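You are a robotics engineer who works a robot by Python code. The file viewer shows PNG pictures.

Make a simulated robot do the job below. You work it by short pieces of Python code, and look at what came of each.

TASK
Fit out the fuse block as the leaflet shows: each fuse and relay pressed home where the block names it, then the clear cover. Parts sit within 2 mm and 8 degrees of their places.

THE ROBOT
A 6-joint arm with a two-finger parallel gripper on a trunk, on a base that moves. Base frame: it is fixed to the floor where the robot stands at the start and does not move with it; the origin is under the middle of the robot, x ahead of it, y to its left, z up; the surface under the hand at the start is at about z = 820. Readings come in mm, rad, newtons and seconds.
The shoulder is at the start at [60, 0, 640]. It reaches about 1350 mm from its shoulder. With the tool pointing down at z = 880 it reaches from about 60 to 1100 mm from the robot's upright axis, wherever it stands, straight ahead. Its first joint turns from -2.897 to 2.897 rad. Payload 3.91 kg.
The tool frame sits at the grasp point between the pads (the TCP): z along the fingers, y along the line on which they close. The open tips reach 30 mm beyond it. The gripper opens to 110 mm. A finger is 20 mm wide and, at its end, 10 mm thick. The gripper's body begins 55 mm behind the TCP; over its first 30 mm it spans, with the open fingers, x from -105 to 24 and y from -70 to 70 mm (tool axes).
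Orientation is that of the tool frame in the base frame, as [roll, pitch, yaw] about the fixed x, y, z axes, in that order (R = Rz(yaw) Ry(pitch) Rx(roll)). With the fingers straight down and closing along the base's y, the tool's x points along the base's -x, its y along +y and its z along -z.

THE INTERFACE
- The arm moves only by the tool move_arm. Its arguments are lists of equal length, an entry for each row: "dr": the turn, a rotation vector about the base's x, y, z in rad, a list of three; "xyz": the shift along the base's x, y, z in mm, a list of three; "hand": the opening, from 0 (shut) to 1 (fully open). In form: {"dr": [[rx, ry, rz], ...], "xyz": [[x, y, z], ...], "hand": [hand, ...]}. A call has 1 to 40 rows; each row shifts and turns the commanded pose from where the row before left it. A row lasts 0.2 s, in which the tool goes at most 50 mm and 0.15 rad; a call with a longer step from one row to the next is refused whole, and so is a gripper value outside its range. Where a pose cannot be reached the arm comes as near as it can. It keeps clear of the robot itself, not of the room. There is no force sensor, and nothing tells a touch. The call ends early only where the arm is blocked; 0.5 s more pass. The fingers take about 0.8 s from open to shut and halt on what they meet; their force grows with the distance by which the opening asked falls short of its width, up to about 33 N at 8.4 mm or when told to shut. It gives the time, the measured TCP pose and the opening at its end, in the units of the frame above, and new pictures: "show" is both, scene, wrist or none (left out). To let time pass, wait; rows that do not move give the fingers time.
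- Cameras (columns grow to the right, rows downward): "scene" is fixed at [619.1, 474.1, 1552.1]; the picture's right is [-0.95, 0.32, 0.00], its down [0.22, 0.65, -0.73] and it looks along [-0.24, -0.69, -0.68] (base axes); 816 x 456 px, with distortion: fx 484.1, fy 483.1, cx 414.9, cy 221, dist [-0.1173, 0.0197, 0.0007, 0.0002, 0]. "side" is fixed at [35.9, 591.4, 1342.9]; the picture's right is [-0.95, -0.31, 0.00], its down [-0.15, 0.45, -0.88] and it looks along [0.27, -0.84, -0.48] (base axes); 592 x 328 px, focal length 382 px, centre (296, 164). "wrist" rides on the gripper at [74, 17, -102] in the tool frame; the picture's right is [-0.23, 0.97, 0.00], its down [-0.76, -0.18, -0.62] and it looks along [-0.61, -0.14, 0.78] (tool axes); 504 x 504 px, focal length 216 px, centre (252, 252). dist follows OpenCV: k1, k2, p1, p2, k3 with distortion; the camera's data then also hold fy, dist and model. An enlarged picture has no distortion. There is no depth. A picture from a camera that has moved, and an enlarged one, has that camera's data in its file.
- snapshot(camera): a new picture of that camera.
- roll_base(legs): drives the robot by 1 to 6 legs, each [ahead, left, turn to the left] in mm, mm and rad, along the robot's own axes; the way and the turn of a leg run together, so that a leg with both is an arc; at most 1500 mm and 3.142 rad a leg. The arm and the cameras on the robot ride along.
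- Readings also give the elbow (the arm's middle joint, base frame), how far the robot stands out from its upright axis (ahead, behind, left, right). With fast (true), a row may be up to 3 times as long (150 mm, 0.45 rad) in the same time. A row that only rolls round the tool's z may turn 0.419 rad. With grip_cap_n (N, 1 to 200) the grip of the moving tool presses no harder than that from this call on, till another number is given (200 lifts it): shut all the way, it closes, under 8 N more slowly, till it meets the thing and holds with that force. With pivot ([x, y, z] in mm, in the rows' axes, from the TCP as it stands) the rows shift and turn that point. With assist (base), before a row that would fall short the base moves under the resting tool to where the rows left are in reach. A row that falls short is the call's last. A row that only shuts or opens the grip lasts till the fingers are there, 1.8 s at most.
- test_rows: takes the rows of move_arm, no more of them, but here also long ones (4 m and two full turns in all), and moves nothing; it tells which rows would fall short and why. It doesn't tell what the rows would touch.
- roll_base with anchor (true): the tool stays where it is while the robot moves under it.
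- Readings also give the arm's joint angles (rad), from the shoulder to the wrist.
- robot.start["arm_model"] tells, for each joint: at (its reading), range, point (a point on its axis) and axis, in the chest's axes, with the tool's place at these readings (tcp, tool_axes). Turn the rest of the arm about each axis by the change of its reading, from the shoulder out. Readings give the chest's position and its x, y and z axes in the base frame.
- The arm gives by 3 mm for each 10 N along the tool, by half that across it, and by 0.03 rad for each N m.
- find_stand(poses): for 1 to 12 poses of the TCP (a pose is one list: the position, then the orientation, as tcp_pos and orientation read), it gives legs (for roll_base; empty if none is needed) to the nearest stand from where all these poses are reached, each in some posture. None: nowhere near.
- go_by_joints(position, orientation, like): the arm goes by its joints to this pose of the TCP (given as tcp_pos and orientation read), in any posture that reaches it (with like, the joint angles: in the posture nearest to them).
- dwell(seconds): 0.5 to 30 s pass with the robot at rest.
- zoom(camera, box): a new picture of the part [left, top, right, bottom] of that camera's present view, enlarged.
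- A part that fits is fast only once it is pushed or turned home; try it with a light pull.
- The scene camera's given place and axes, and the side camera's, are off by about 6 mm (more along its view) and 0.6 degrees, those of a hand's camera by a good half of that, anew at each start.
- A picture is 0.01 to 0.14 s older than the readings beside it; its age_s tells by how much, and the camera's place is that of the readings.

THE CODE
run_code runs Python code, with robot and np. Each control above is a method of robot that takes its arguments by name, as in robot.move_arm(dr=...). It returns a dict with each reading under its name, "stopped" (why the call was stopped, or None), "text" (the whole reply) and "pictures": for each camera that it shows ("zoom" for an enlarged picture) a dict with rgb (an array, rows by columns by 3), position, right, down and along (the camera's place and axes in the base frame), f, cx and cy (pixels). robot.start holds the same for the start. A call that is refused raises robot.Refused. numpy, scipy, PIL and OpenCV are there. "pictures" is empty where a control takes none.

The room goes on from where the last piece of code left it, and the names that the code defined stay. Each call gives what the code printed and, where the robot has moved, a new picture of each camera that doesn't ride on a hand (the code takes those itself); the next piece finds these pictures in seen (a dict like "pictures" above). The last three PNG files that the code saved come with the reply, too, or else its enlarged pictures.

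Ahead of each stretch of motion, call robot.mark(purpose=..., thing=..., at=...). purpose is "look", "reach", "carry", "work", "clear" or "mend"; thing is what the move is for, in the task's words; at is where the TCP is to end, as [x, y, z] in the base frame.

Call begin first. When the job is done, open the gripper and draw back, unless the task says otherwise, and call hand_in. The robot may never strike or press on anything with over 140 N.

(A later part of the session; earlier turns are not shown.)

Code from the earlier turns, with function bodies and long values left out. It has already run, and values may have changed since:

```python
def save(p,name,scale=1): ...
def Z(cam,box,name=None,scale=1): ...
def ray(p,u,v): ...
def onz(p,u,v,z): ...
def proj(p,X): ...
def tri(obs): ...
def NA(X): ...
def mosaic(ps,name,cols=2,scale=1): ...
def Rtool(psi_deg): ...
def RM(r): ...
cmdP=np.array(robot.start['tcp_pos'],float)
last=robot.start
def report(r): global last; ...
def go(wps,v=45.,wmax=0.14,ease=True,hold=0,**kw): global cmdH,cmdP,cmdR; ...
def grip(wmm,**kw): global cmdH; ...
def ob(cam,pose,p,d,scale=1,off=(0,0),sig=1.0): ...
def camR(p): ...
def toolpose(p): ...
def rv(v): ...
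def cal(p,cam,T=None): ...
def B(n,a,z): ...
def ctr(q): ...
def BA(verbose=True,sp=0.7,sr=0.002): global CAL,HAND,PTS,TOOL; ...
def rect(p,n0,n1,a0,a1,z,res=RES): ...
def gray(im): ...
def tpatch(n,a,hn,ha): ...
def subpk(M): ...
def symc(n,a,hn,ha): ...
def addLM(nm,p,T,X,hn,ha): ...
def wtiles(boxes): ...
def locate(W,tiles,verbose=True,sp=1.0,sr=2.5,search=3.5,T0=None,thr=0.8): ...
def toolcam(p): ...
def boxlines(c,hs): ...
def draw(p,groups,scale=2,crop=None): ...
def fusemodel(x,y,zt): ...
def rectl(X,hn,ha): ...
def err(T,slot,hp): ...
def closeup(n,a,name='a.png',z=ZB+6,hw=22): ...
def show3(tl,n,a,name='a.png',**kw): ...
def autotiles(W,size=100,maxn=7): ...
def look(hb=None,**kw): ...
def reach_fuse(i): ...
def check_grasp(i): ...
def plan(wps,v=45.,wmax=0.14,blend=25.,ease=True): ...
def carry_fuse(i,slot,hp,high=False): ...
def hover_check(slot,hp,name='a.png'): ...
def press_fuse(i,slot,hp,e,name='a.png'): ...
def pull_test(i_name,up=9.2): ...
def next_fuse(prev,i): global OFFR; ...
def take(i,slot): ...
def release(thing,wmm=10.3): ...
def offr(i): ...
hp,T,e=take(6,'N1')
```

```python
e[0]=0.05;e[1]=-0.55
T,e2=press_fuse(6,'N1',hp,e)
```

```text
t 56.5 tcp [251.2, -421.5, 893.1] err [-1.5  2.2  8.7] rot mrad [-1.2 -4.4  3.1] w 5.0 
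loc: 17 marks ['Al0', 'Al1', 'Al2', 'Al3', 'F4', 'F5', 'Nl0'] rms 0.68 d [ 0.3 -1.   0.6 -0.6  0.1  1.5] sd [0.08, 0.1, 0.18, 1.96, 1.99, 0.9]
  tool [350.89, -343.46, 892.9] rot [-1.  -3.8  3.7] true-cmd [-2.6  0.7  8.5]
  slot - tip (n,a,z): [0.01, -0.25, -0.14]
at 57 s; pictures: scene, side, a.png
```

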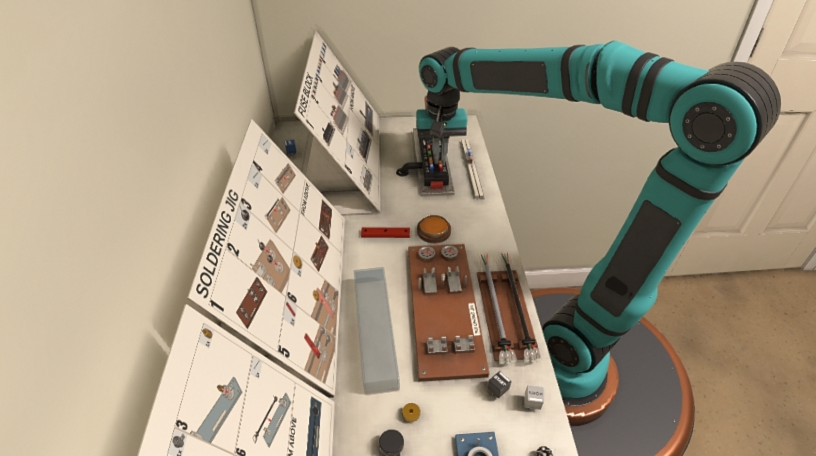

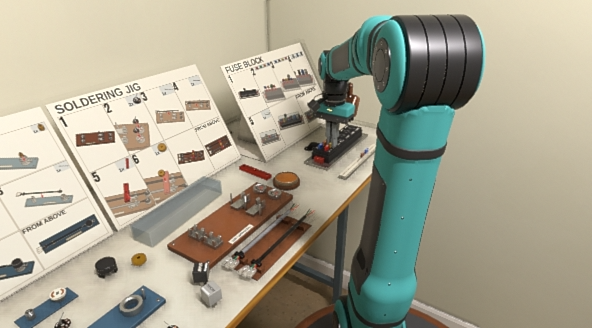

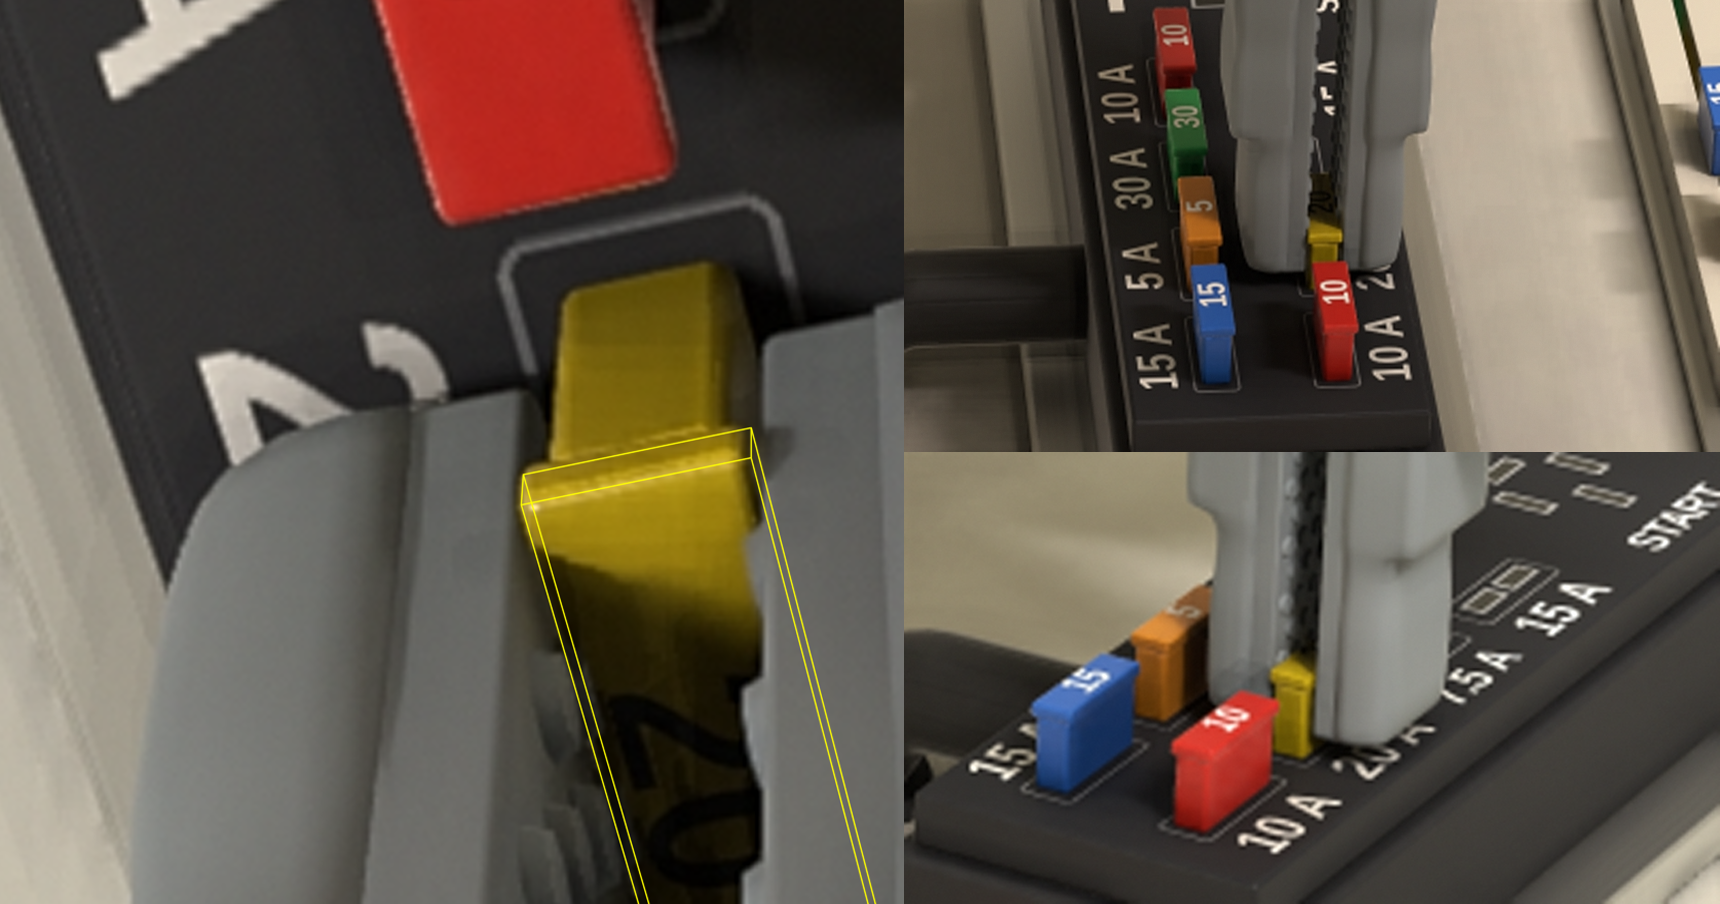

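```python
def offr(i): return B(-2.5,0.3,0.4)
hp=next_fuse(6,4)
```

```text
t 57.2 tcp [251.3, -421.6, 893.2] err [-1.4  2.1 -0.4] rot mrad [ 1.8 -1.1  2.1] w 5.0 
  rose under the pull by 0.1
t 57.7 tcp [250.2, -420.4, 892.9] err [-2.5  3.3 -0.7] rot mrad [ 3.7 -1.6  2.1] w 10.2 
t 59.8 tcp [159.7, -436.5, 864.9] err [-1.6  2.6  0.5] rot mrad [ 4.  -0.5  2.1] w 16.3 
loc: 21 marks ['Al2', 'F4', 'F5', 'Nl0', 'Nl1', 'Nl2', 'Nl3', 'Ns2', 'Ns3', 'Sb', 'Sl', 'Sn'] rms 0.99 d [-0.5  0.4 -0.4  1.2  1.2  1.3] sd [0.07, 0.09, 0.22, 1.74, 2.12, 1.06]
  tool [267.16, -381.7, 865.16] rot [6.  2.4 3.6] true-cmd [-2.   0.9  0.8]
  fuse top in tool [-0.71, -0.42, 21.36]
at 60 s; pictures: scene, side, a.png
```

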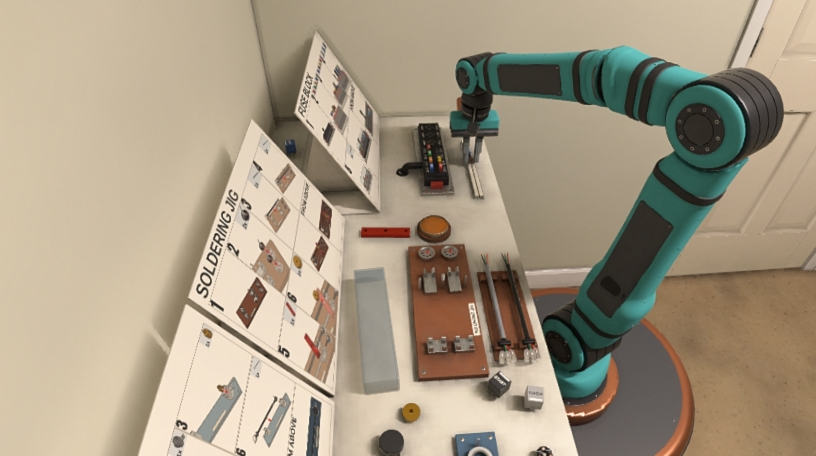

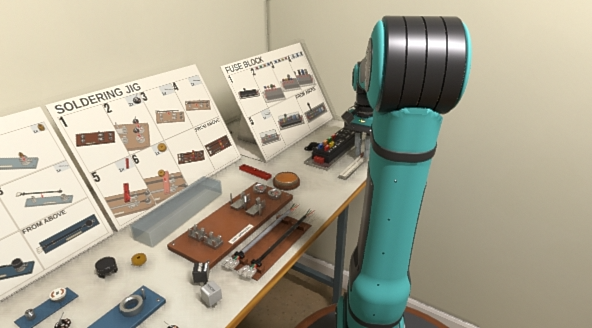

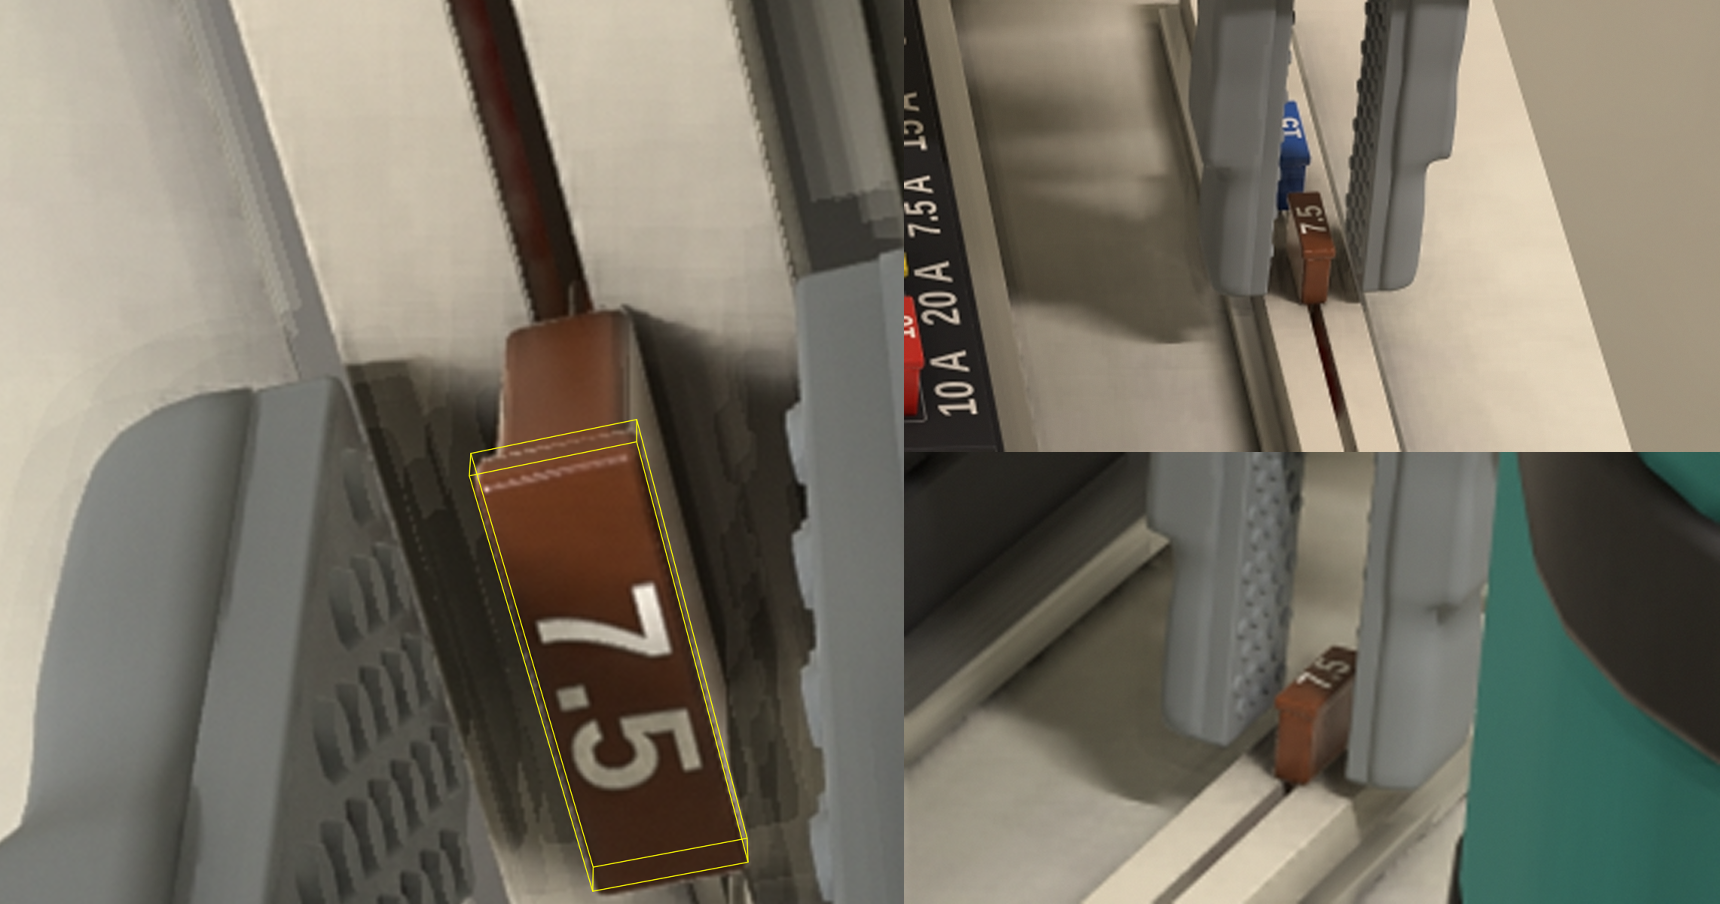

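```python
OFFB=B(-2.4,0.4,0.7)
hp,T,e=take(4,'N2')
```

```text
t 60.4 tcp [160.1, -437.0, 863.6] err [-1.2  2.1 -0.8] rot mrad [2.6 2.  4.1] w 5.1 
loc: 20 marks ['Al2', 'Nl0', 'Nl1', 'Nl2', 'Nl3', 'Ns2', 'Ns3', 'Sb', 'Sl', 'Sn'] rms 1.03 d [-0.9 -0.8  0.2  0.1 -1.   0.8] sd [0.07, 0.09, 0.25, 1.68, 2.22, 1.06]
  tool [267.18, -382.58, 864.76] rot [7.1 3.5 3. ] true-cmd [-2.   0.   0.4]
  fuse top in tool [0.15, -0.41, 20.96]
t 62.5 tcp [244.3, -446.6, 902.4] err [-1.7  2.1  0.5] rot mrad [2.6 2.  4.1] w 5.1 
loc: 21 marks ['Al0', 'Al1', 'Al2', 'Al3', 'F5', 'Nl0', 'Nl1', 'Nl2', 'Sb'] rms 0.67 d [ 0.9 -0.8 -1.1  1.2 -0.4  1.8] sd [0.1, 0.07, 0.15, 1.67, 2.22, 0.73]
  tool [351.24, -369.18, 903.39] rot [5.3 2.5 3.8] true-cmd [-2.2  0.9  1.5]
  slot - tip (n,a,z): [-0.01, -0.65, -3.83]
at 63 s; pictures: scene, side, a.png
```

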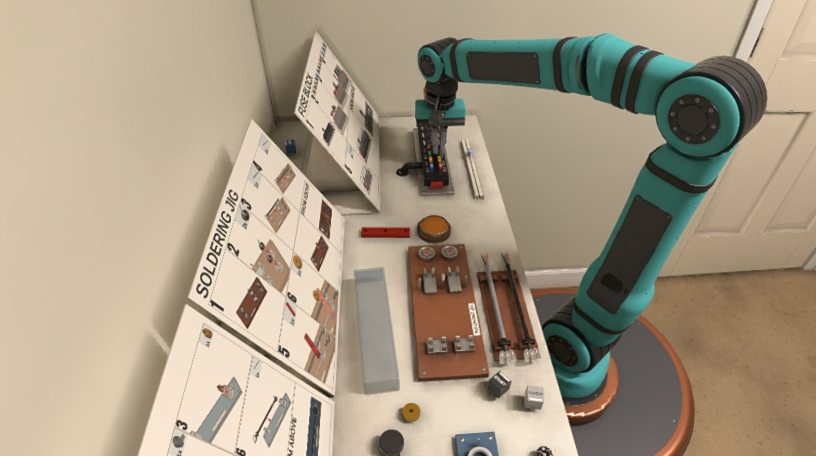

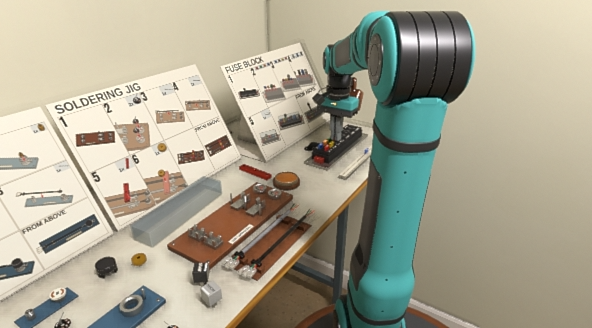

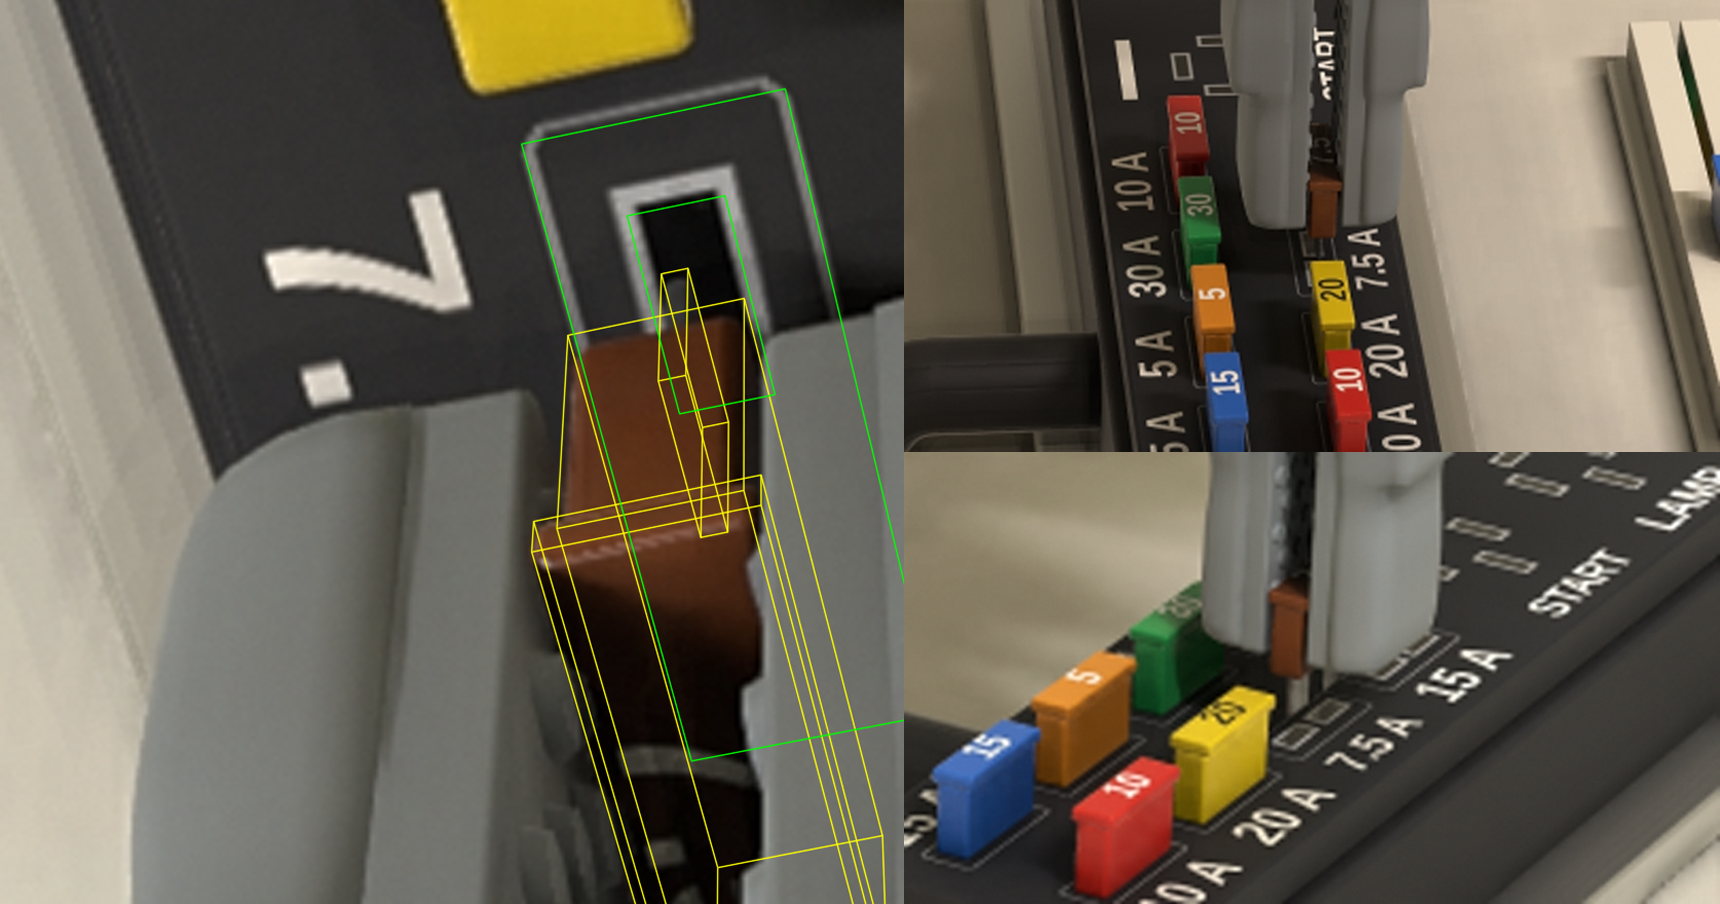

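```python
e[0]=0.0;e[1]=-0.45
T,e2=press_fuse(4,'N2',hp,e)
```

```text
t 64.2 tcp [243.9, -447.0, 892.7] err [-2.   2.1  9.4] rot mrad [ 0.5 -5.9  3.1] w 5.1 
loc: 21 marks ['Al0', 'Al1', 'Al2', 'Al3', 'F5', 'Nl0', 'Nl1', 'Sb'] rms 0.67 d [-0.3  0.2 -0.5  0.5 -0.5  0.7] sd [0.08, 0.06, 0.13, 1.51, 2.24, 0.68]
  tool [350.95, -369.5, 892.32] rot [ 2.5 -3.   3.5] true-cmd [-2.5  1.   9. ]
  slot - tip (n,a,z): [0.05, -0.26, -0.06]
at 64 s; pictures: scene, side, a.png
```

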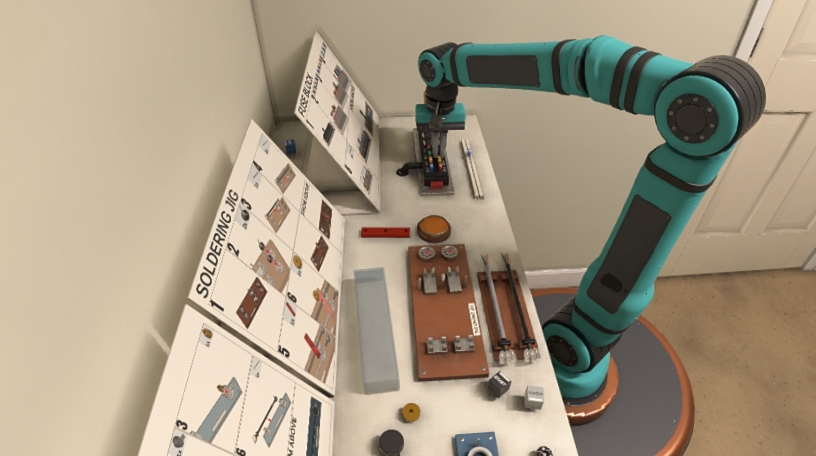

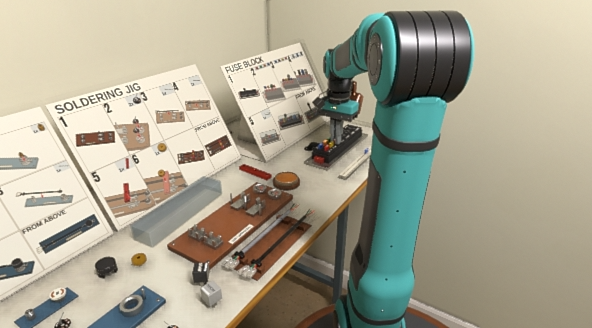

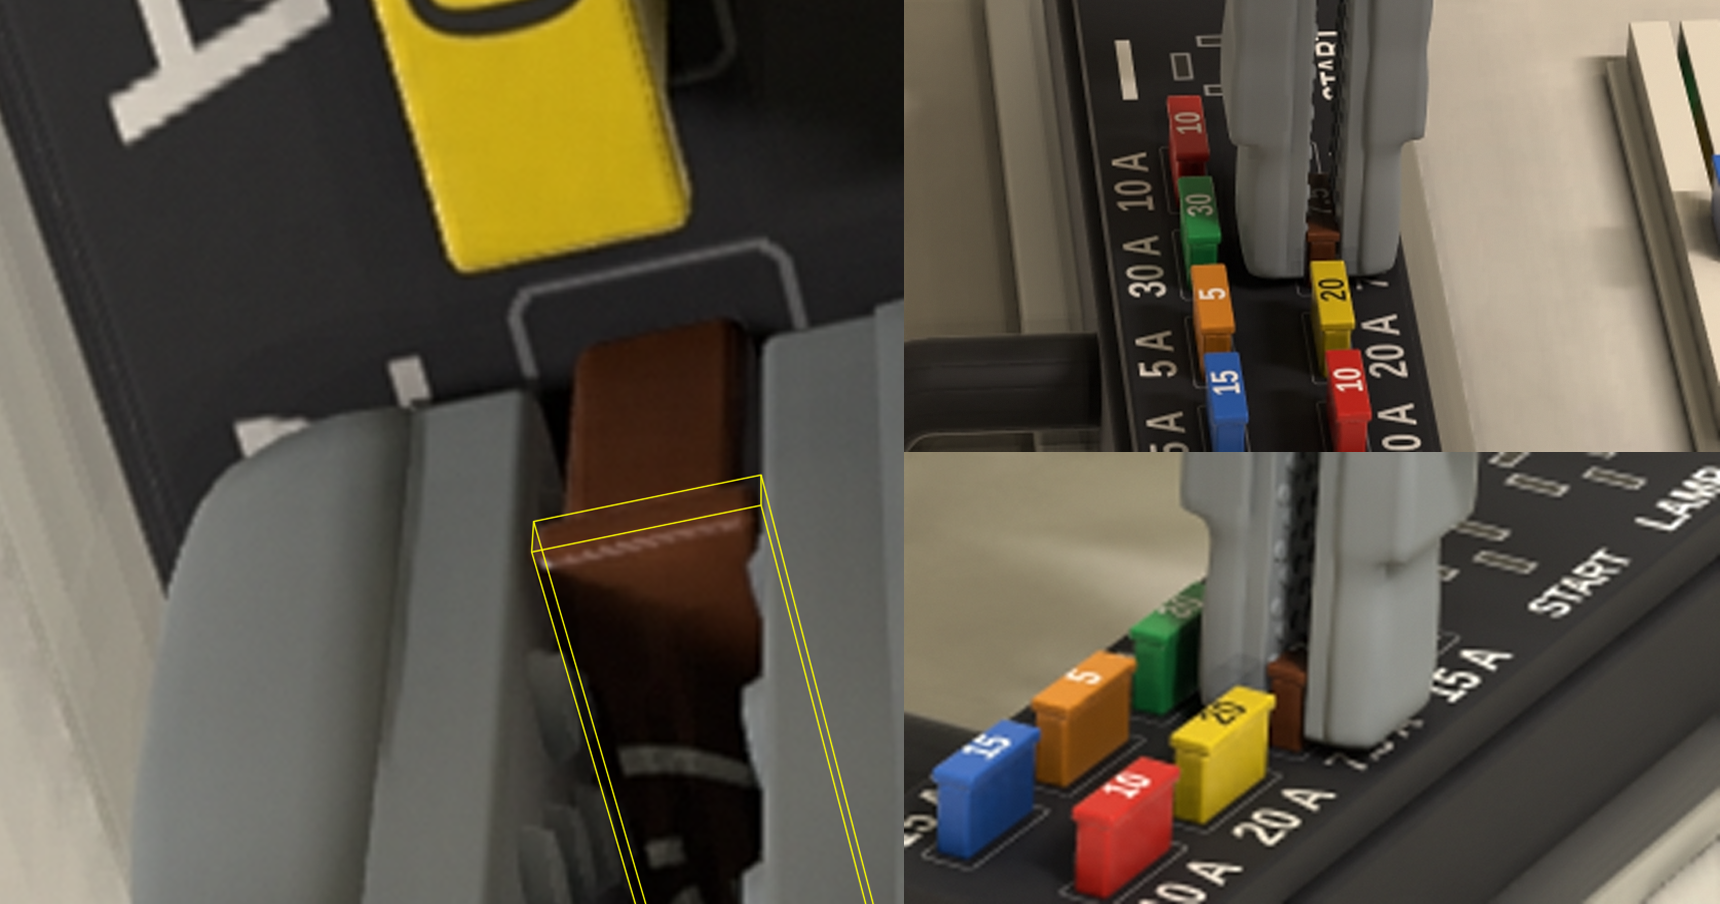

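```python
hp=next_fuse(4,5)
```

```text
t 64.9 tcp [244.0, -447.2, 892.7] err [-1.9  1.9  0.2] rot mrad [ 5.4 -3.1  2.1] w 5.1 
  rose under the pull by 0.0
t 65.4 tcp [241.6, -446.5, 893.3] err [-4.3  2.6  0.8] rot mrad [-0.6  1.8  2.1] w 10.2 
t 67.5 tcp [150.7, -465.1, 864.2] err [-2.9  3.  -0.2] rot mrad [-0.6  1.8  2.1] w 16.0 
loc: 21 marks ['F5', 'Nl1', 'Nl2', 'Nl3', 'Ns3', 'Sb', 'Sf', 'Sl', 'Sn', 'Sr', 'Ss'] rms 1.19 d [ 0.1 -0.6 -1.4 -1.3  0.7 -0.4] sd [0.08, 0.09, 0.23, 1.95, 2.23, 1.14]
  tool [266.34, -411.67, 864.44] rot [0.4 3.7 2.4] true-cmd [-2.9  0.9  0. ]
  fuse top in tool [-0.62, 0.44, 20.64]
at 67 s; pictures: scene, side, a.png
```

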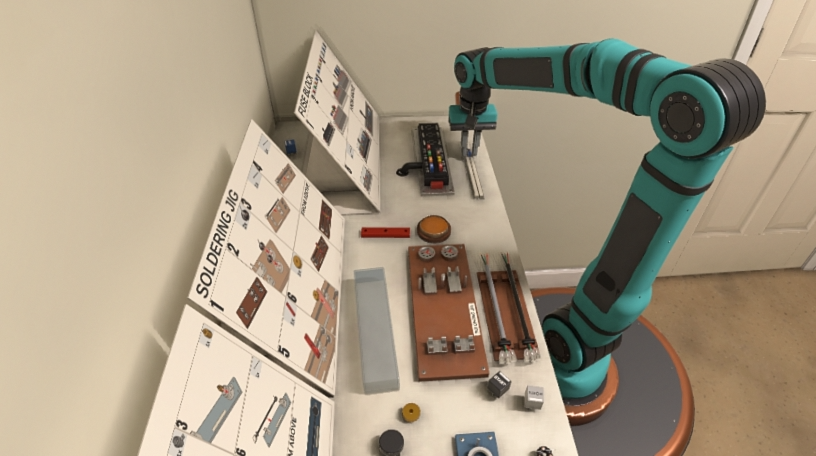

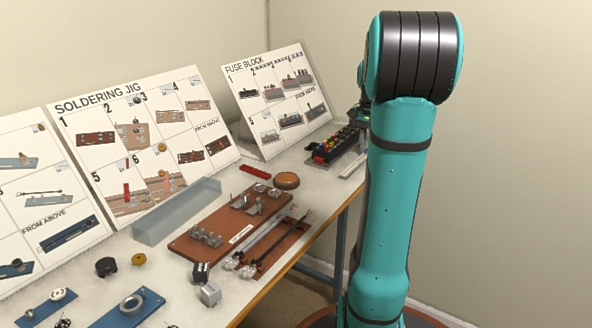

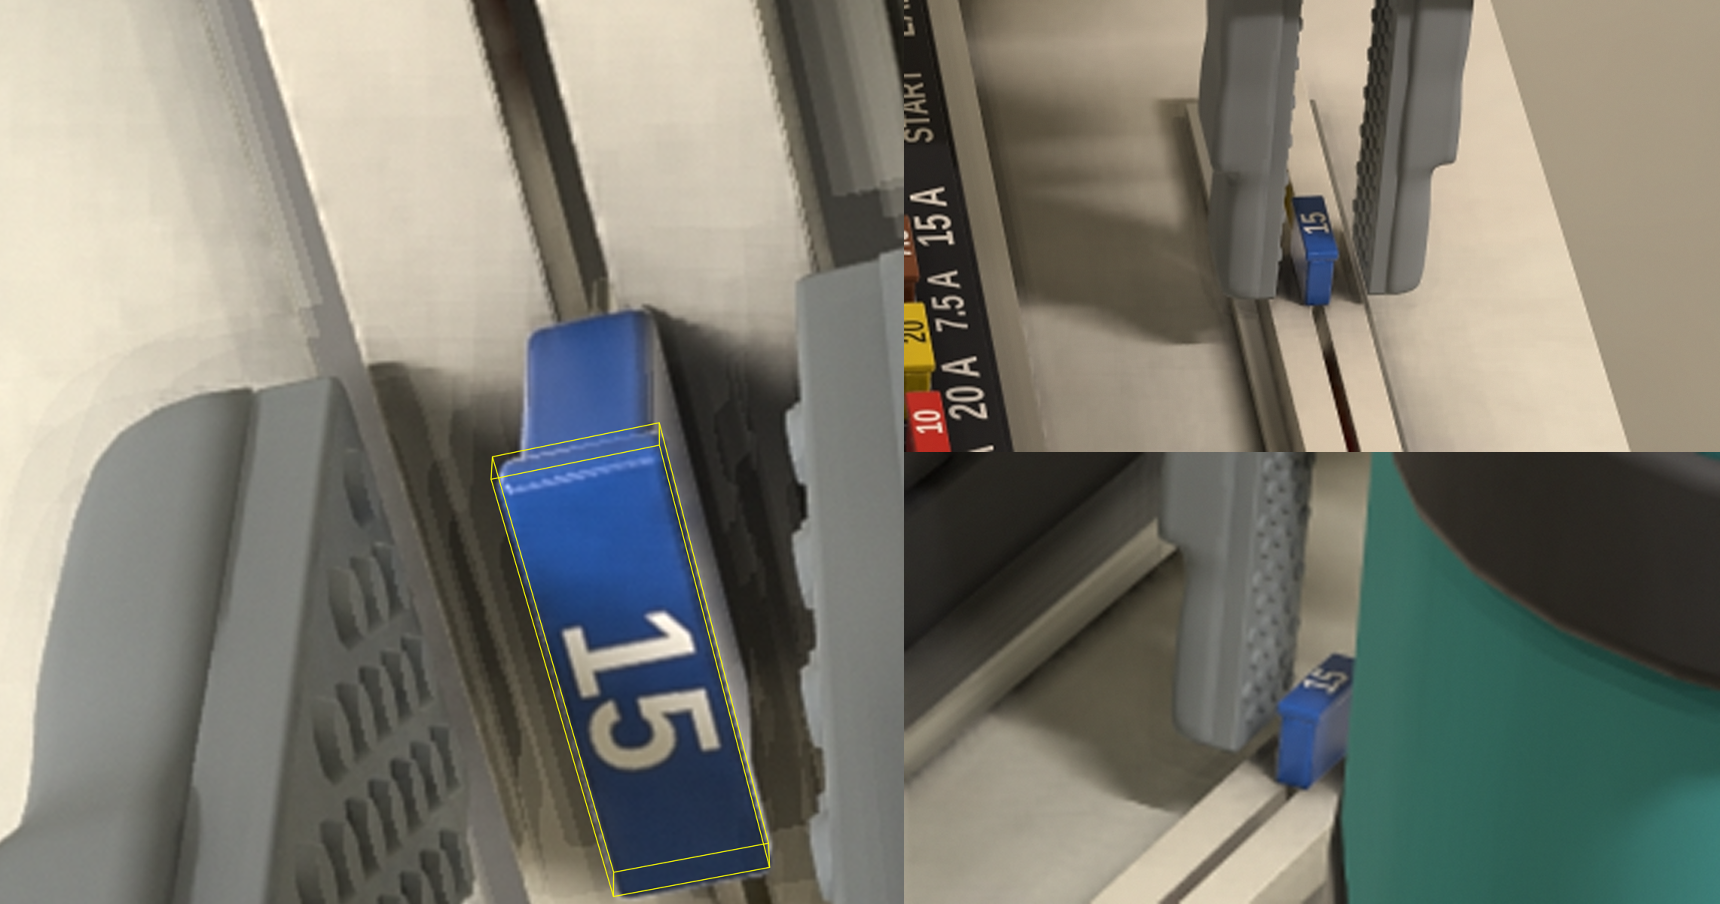

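```python
OFFB=B(-2.3,0.7,0.9)
hp,T,e=take(5,'N3')
```

```text
t 68.0 tcp [152.2, -465.3, 865.8] err [-1.4  2.8  1.4] rot mrad [1.9 3.2 2.1] w 5.2 
loc: 21 marks ['Lb', 'Nl1', 'Nl2', 'Nl3', 'Ns3', 'Sb', 'Sf', 'Sl', 'Sn', 'Sr', 'Ss'] rms 1.13 d [-0.9 -0.5 -0.8 -1.  -0.3 -0.3] sd [0.08, 0.09, 0.23, 1.8, 2.15, 1.01]
  tool [266.41, -412.07, 865.34] rot [-0.3  4.4  1.9] true-cmd [-2.8  0.5  0.9]
  fuse top in tool [-0.2, 0.38, 21.53]
t 70.1 tcp [237.3, -471.9, 903.0] err [-2.   2.6  0.8] rot mrad [1.9 3.2 2.1] w 5.2 
loc: 27 marks ['Al0', 'Al1', 'Al2', 'Al3', 'Lb', 'Nl0', 'Nl1', 'Nl2', 'Nl3', 'Ns3', 'Sb'] rms 0.65 d [-0.1 -0.1  0.5  1.2 -0.3  0.6] sd [0.11, 0.06, 0.1, 1.25, 2.38, 0.5]
  tool [351.19, -395.66, 903.03] rot [1.9 4.4 3.4] true-cmd [-2.4  1.1  0.8]
  slot - tip (n,a,z): [0.27, -0.41, -2.89]
at 70 s; pictures: scene, side, a.png
```

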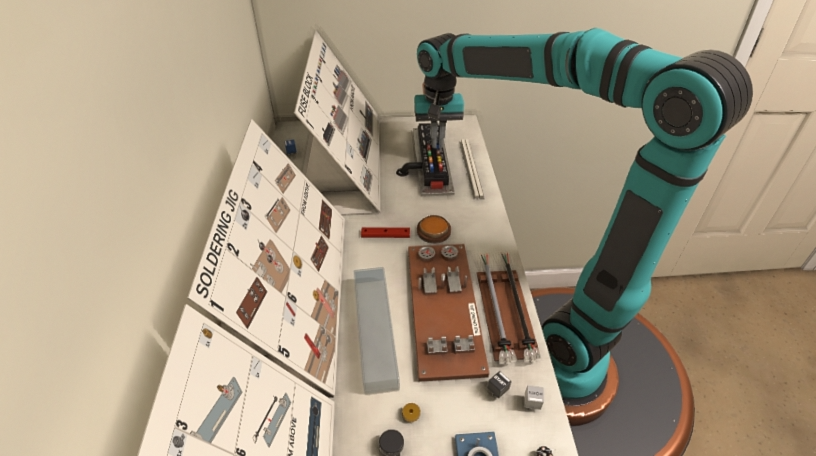

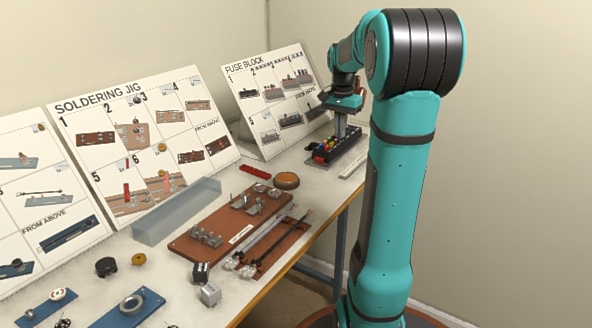

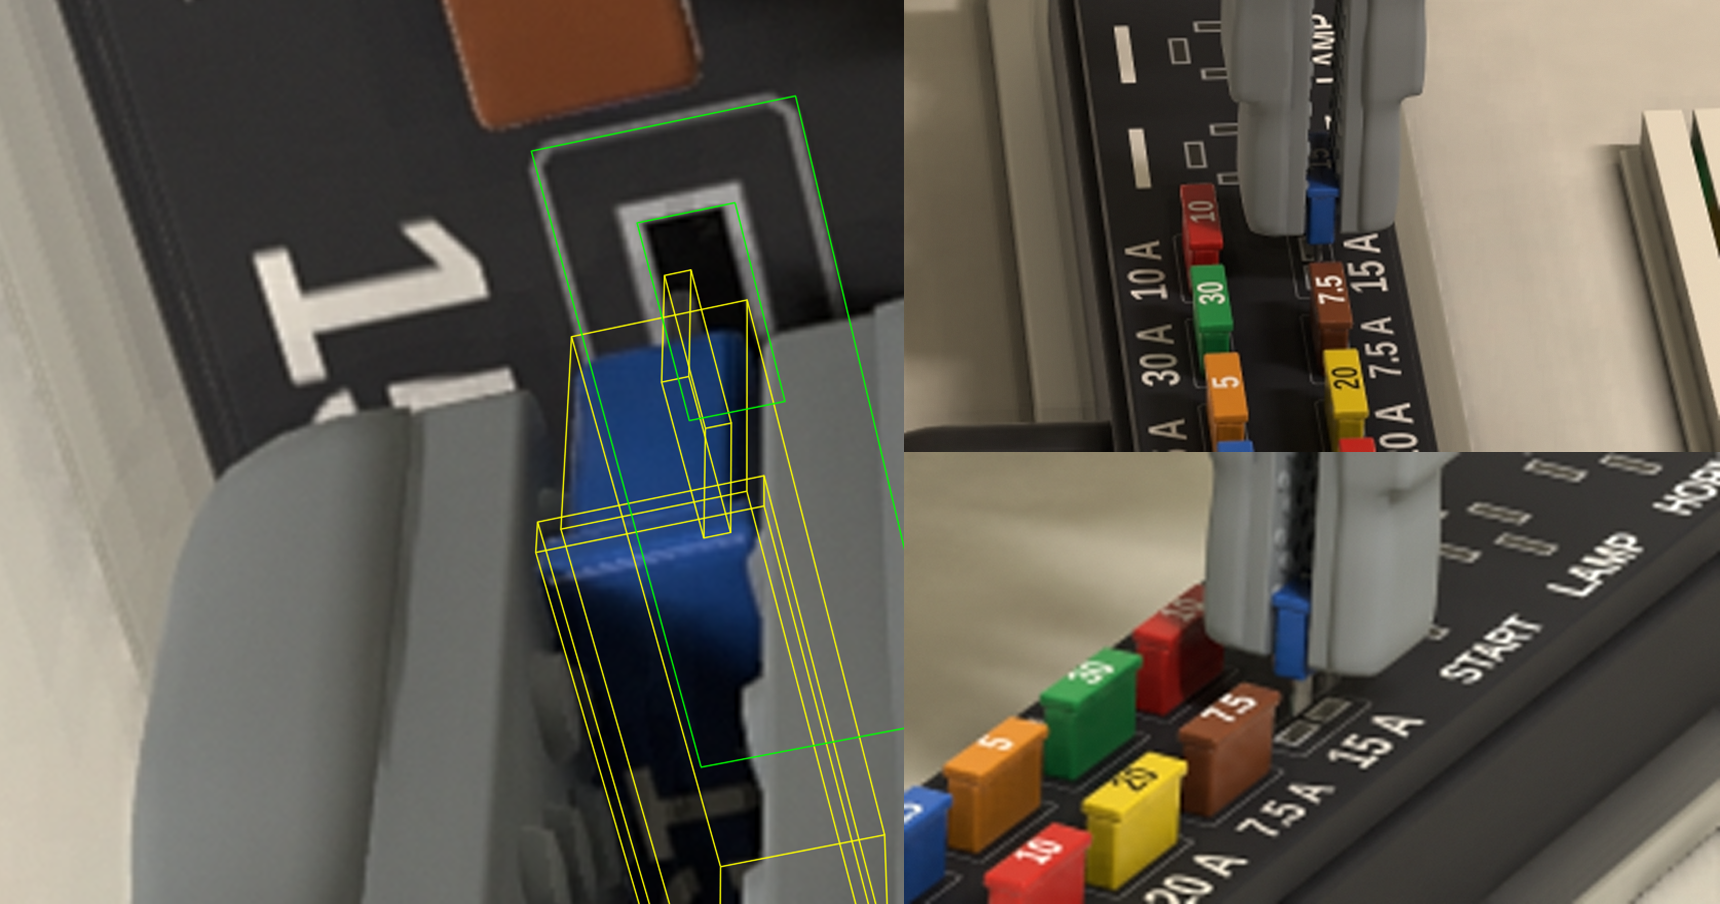

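```python
e[0]=0.2;e[1]=-0.15
T,e2=press_fuse(5,'N3',hp,e)
rs=Z('scene',[482,366,552,416],'b.png',2);rd=Z('side',[180,255,235,312],'c.png',2)
```

```text
t 71.8 tcp [237.0, -472.1, 892.2] err [-2.4  2.6  7.6] rot mrad [-4.9  5.   4.1] w 5.2 
loc: 24 marks ['Al0', 'Al1', 'Al2', 'Al3', 'Lb', 'Nl0', 'Nl1', 'Nl2', 'Sb'] rms 0.62 d [-0.1 -0.7  1.1  0.8  0.1  0.7] sd [0.09, 0.06, 0.1, 1.39, 2.36, 0.59]
  tool [351.39, -395.42, 892.54] rot [-2.1  4.6  2.7] true-cmd [-2.4  1.5  7.9]
  slot - tip (n,a,z): [0.01, -0.51, 0.29]
at 72 s; pictures: scene, side, a.png, b.png, c.png
```

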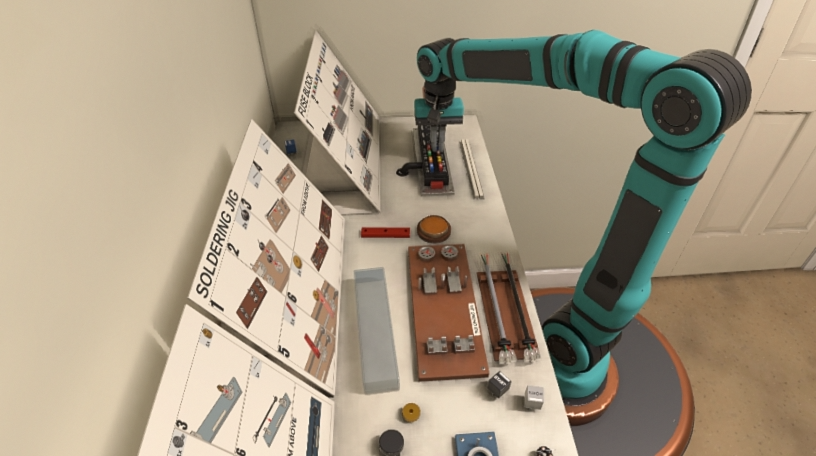

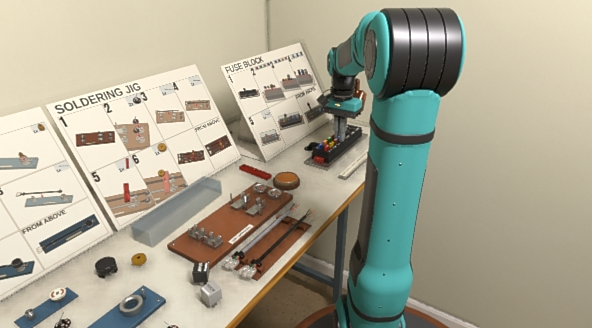

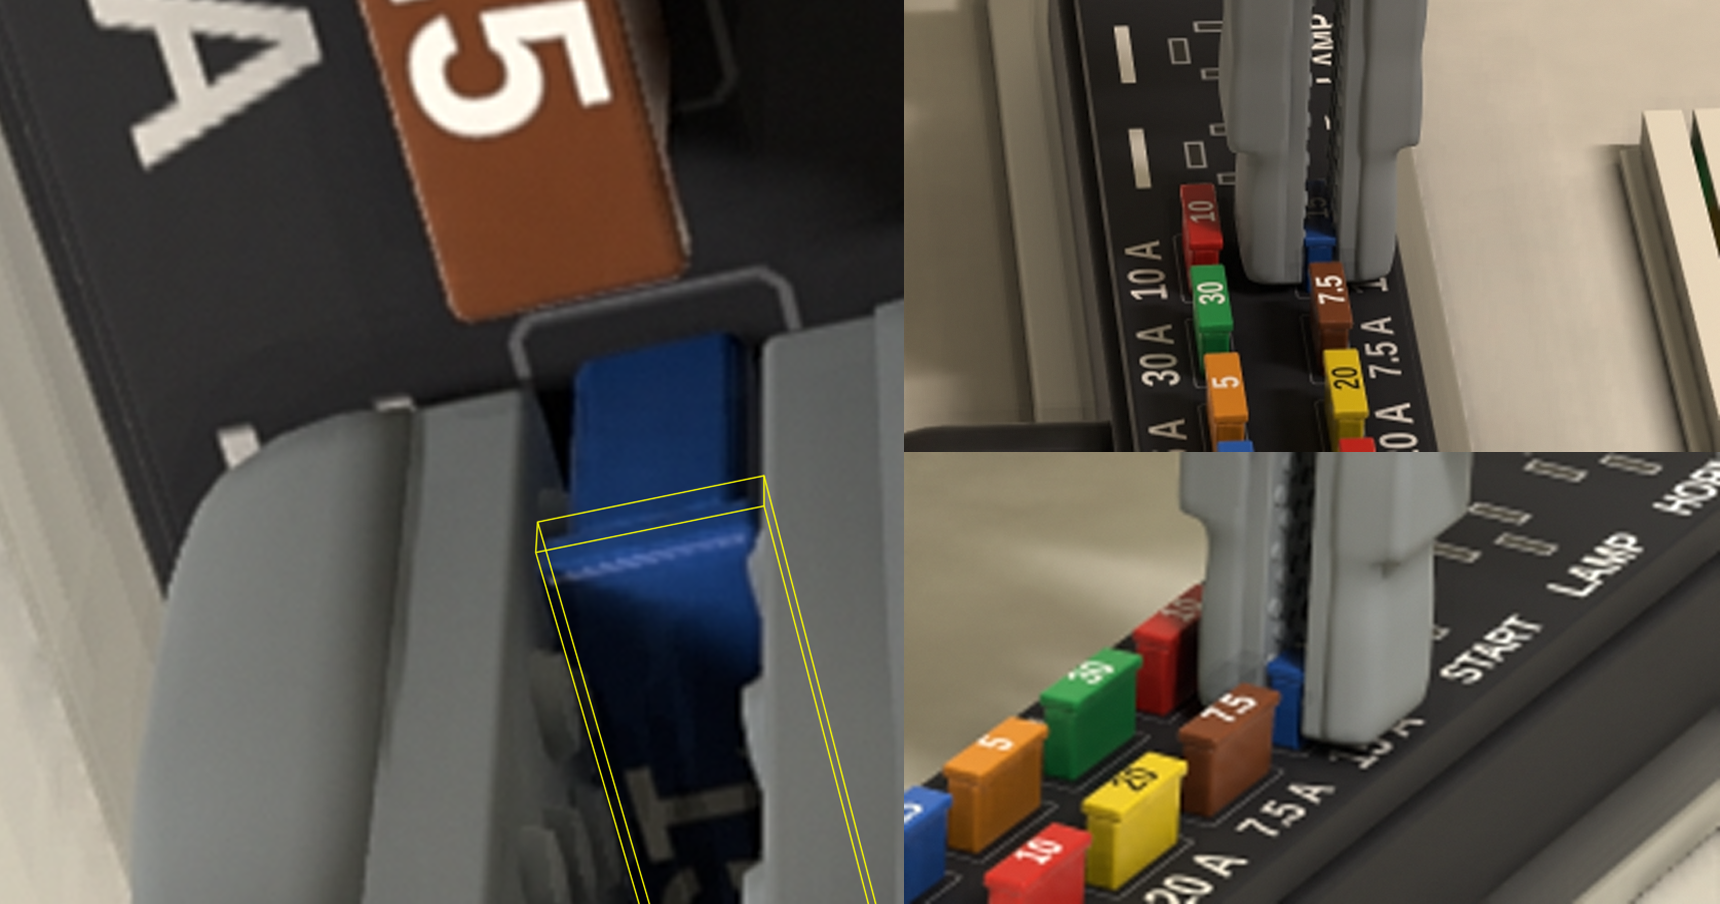

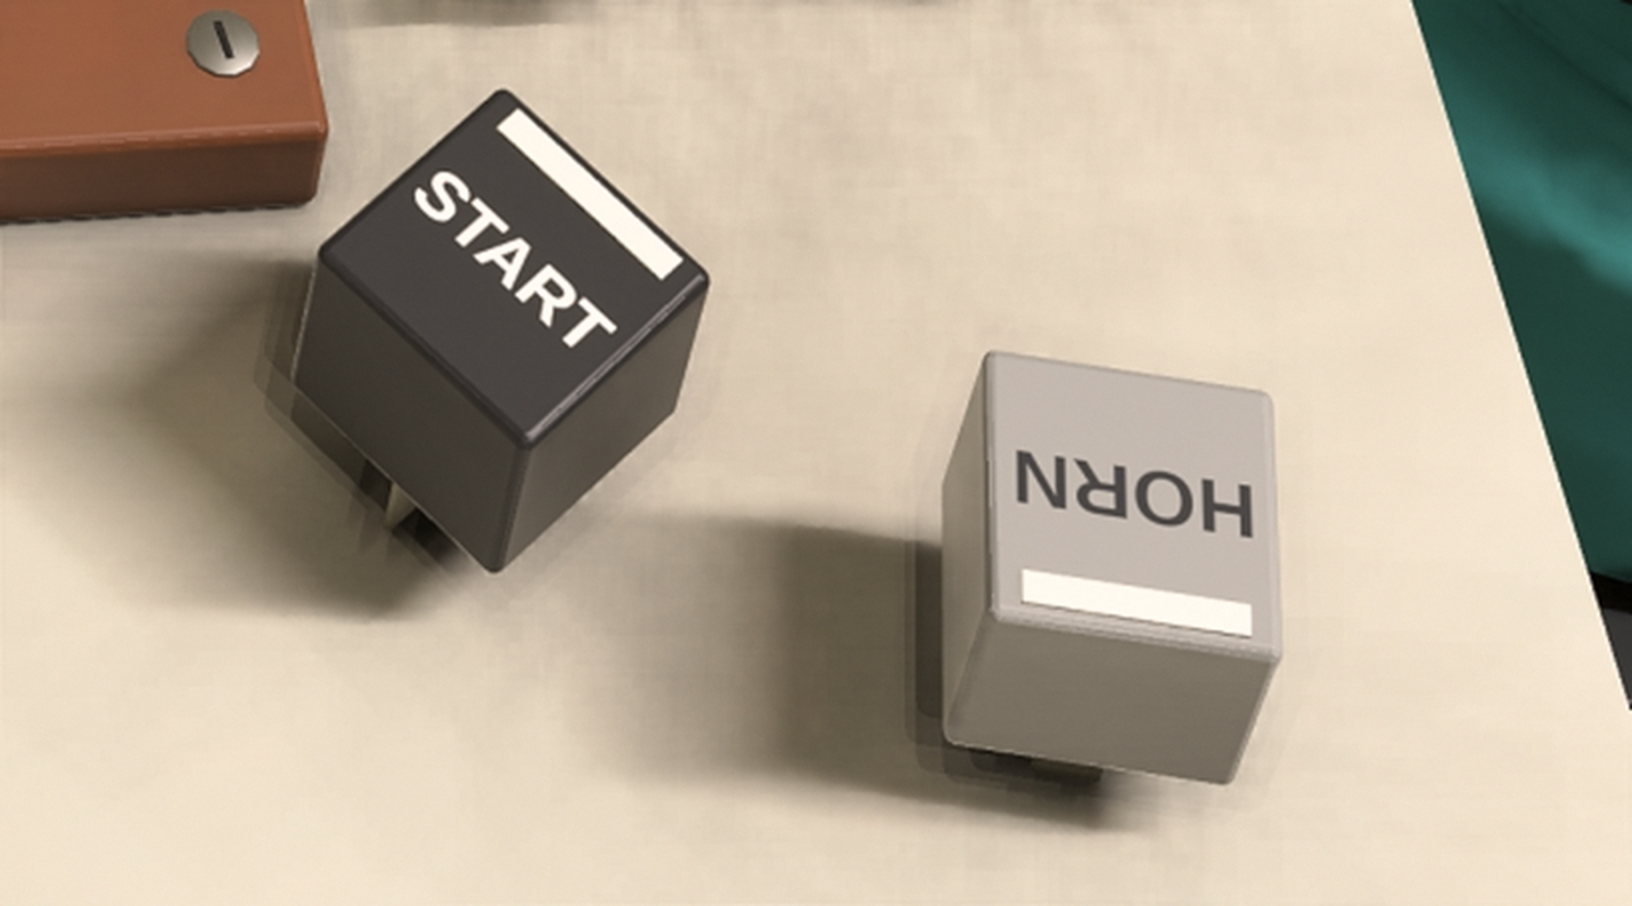

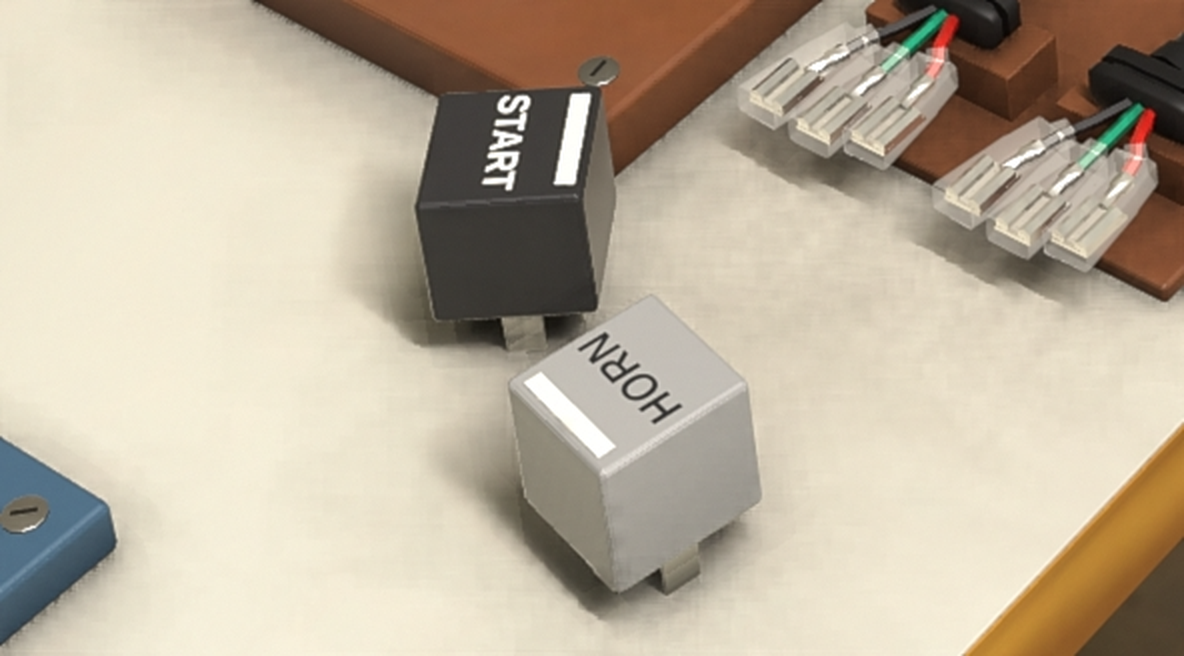

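```python
cs,cd=cal(rs,'scene'),cal(rd,'side')
def TT(a,b):
    X,e=tri([(cs,a[0]/2,a[1]/2),(cd,b[0]/2,b[1]/2)]);print(X,e);return X
print('START');st=[TT(a,b) for a,b in zip([(515,110),(682,260),(664,279),(497,127)],[(592,94),(575,185),(554,185),(571,94)])]
sc=[TT(a,b) for a,b in zip([(503,88),(712,277),(527,447),(316,254)],[(600,87),(582,197),(416,204),(440,93)])]
sbm=[TT(a,b) for a,b in zip([(676,410),(495,574)],[(597,311),(436,320)])]
print('HORN');ht=[TT(a,b) for a,b in zip([(1251,636),(1021,601),(1023,570),(1251,605)],[(599,458),(524,382),(540,372),(616,447)])]
hc=[TT(a,b) for a,b in zip([(1280,657),(992,614),(985,350),(1273,393)],[(605,474),(508,384),(652,294),(749,383)])]
hb=[TT(a,b) for a,b in zip([(1230,786),(945,741)],[(618,593),(526,497)])]
def ang(v): return np.degrees(np.arctan2(v[1],v[0]))%360
for nm,t,c in(('S',st,sc),('H',ht,hc)):
    C=np.mean(c,0);print(nm,'centre',C,'sides',[round(np.linalg.norm(c[i]-c[(i+1)%4]),1) for i in range(4)],'along stripe',ang(t[1]-t[0]+t[2]-t[3]),ang(c[1]-c[0]+c[2]-c[3]),'to stripe',ang(np.mean(t,0)-C),np.linalg.norm(np.mean(t,0)-C))
print(last['text'])
```

```text
START
[356.4 131.7 855.3] [0.2 0.2]
[348.7 150.5 855.4] [0. 0.]
[351.4 152.  856. ] [0.1 0.1]
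[359.1 133.3 856. ] [0. 0.]
[356.3 129.2 854.7] [0. 0.]
[346.6 152.4 855. ] [0.2 0.2]
[370.1 162.1 855.4] [0.3 0.3]
[379.9 138.8 855. ] [0.3 0.3]
[346.7 152.6 831.1] [0.2 0.2]
[370.  162.  831.2] [0.1 0.1]
HORN
[317.6 198.7 855.5] [0. 0.]
[335.3 189.4 855.7] [0.1 0.1]
[333.8 187.1 856. ] [0.1 0.1]
[316.2 196.3 855.6] [0. 0.]
[315.7 200.8 854.7] [0.2 0.2]
[338.  189.4 854.6] [0. 0.]
[326.4 166.8 854.7] [0. 0.]
[303.8 178.9 855.1] [0.1 0.1]
[316.  201.2 831. ] [0. 0.]
[338.2 189.2 830.9] [0.1 0.1]
S centre [363.2 145.6 855. ] sides [np.float64(25.2), np.float64(25.4), np.float64(25.3), np.float64(25.5)] along stripe 112.2862274925747 112.74477826803772 to stripe 202.04968339595723 10.098423754202738
H centre [321.  184.  854.8] sides [np.float64(25.0), np.float64(25.4), np.float64(25.6), np.float64(24.9)] along stripe 332.39566429366346 332.46026055674236 to stripe 61.95954494160524 10.126416958372726
time_s: 71.8
tcp_pos: [237.0, -472.1, 892.2]
orientation: [-3.138, 0.006, 1.314]
width: 5.2
joint angles: [1.21, -0.127, 0.0, 2.032, -0.005, 1.234, 0.621]
elbow: [50.1, 28.2, 1234.9]
joints allow a turn about the tool's z of: [2.269, -3.491]
robot x, y, heading: [1.2, 0.2, 0.001]
stands out: [305.0, 305.0, 305.0, 585.0]
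chest position: [60.7, -1.2, 638.9]
chest axes: [[1.0, -0.0001, -0.001], [0.0001, 1.0, 0.0007], [0.001, -0.0007, 1.0]]
at 72 s; pictures: none, as the robot has not moved
```

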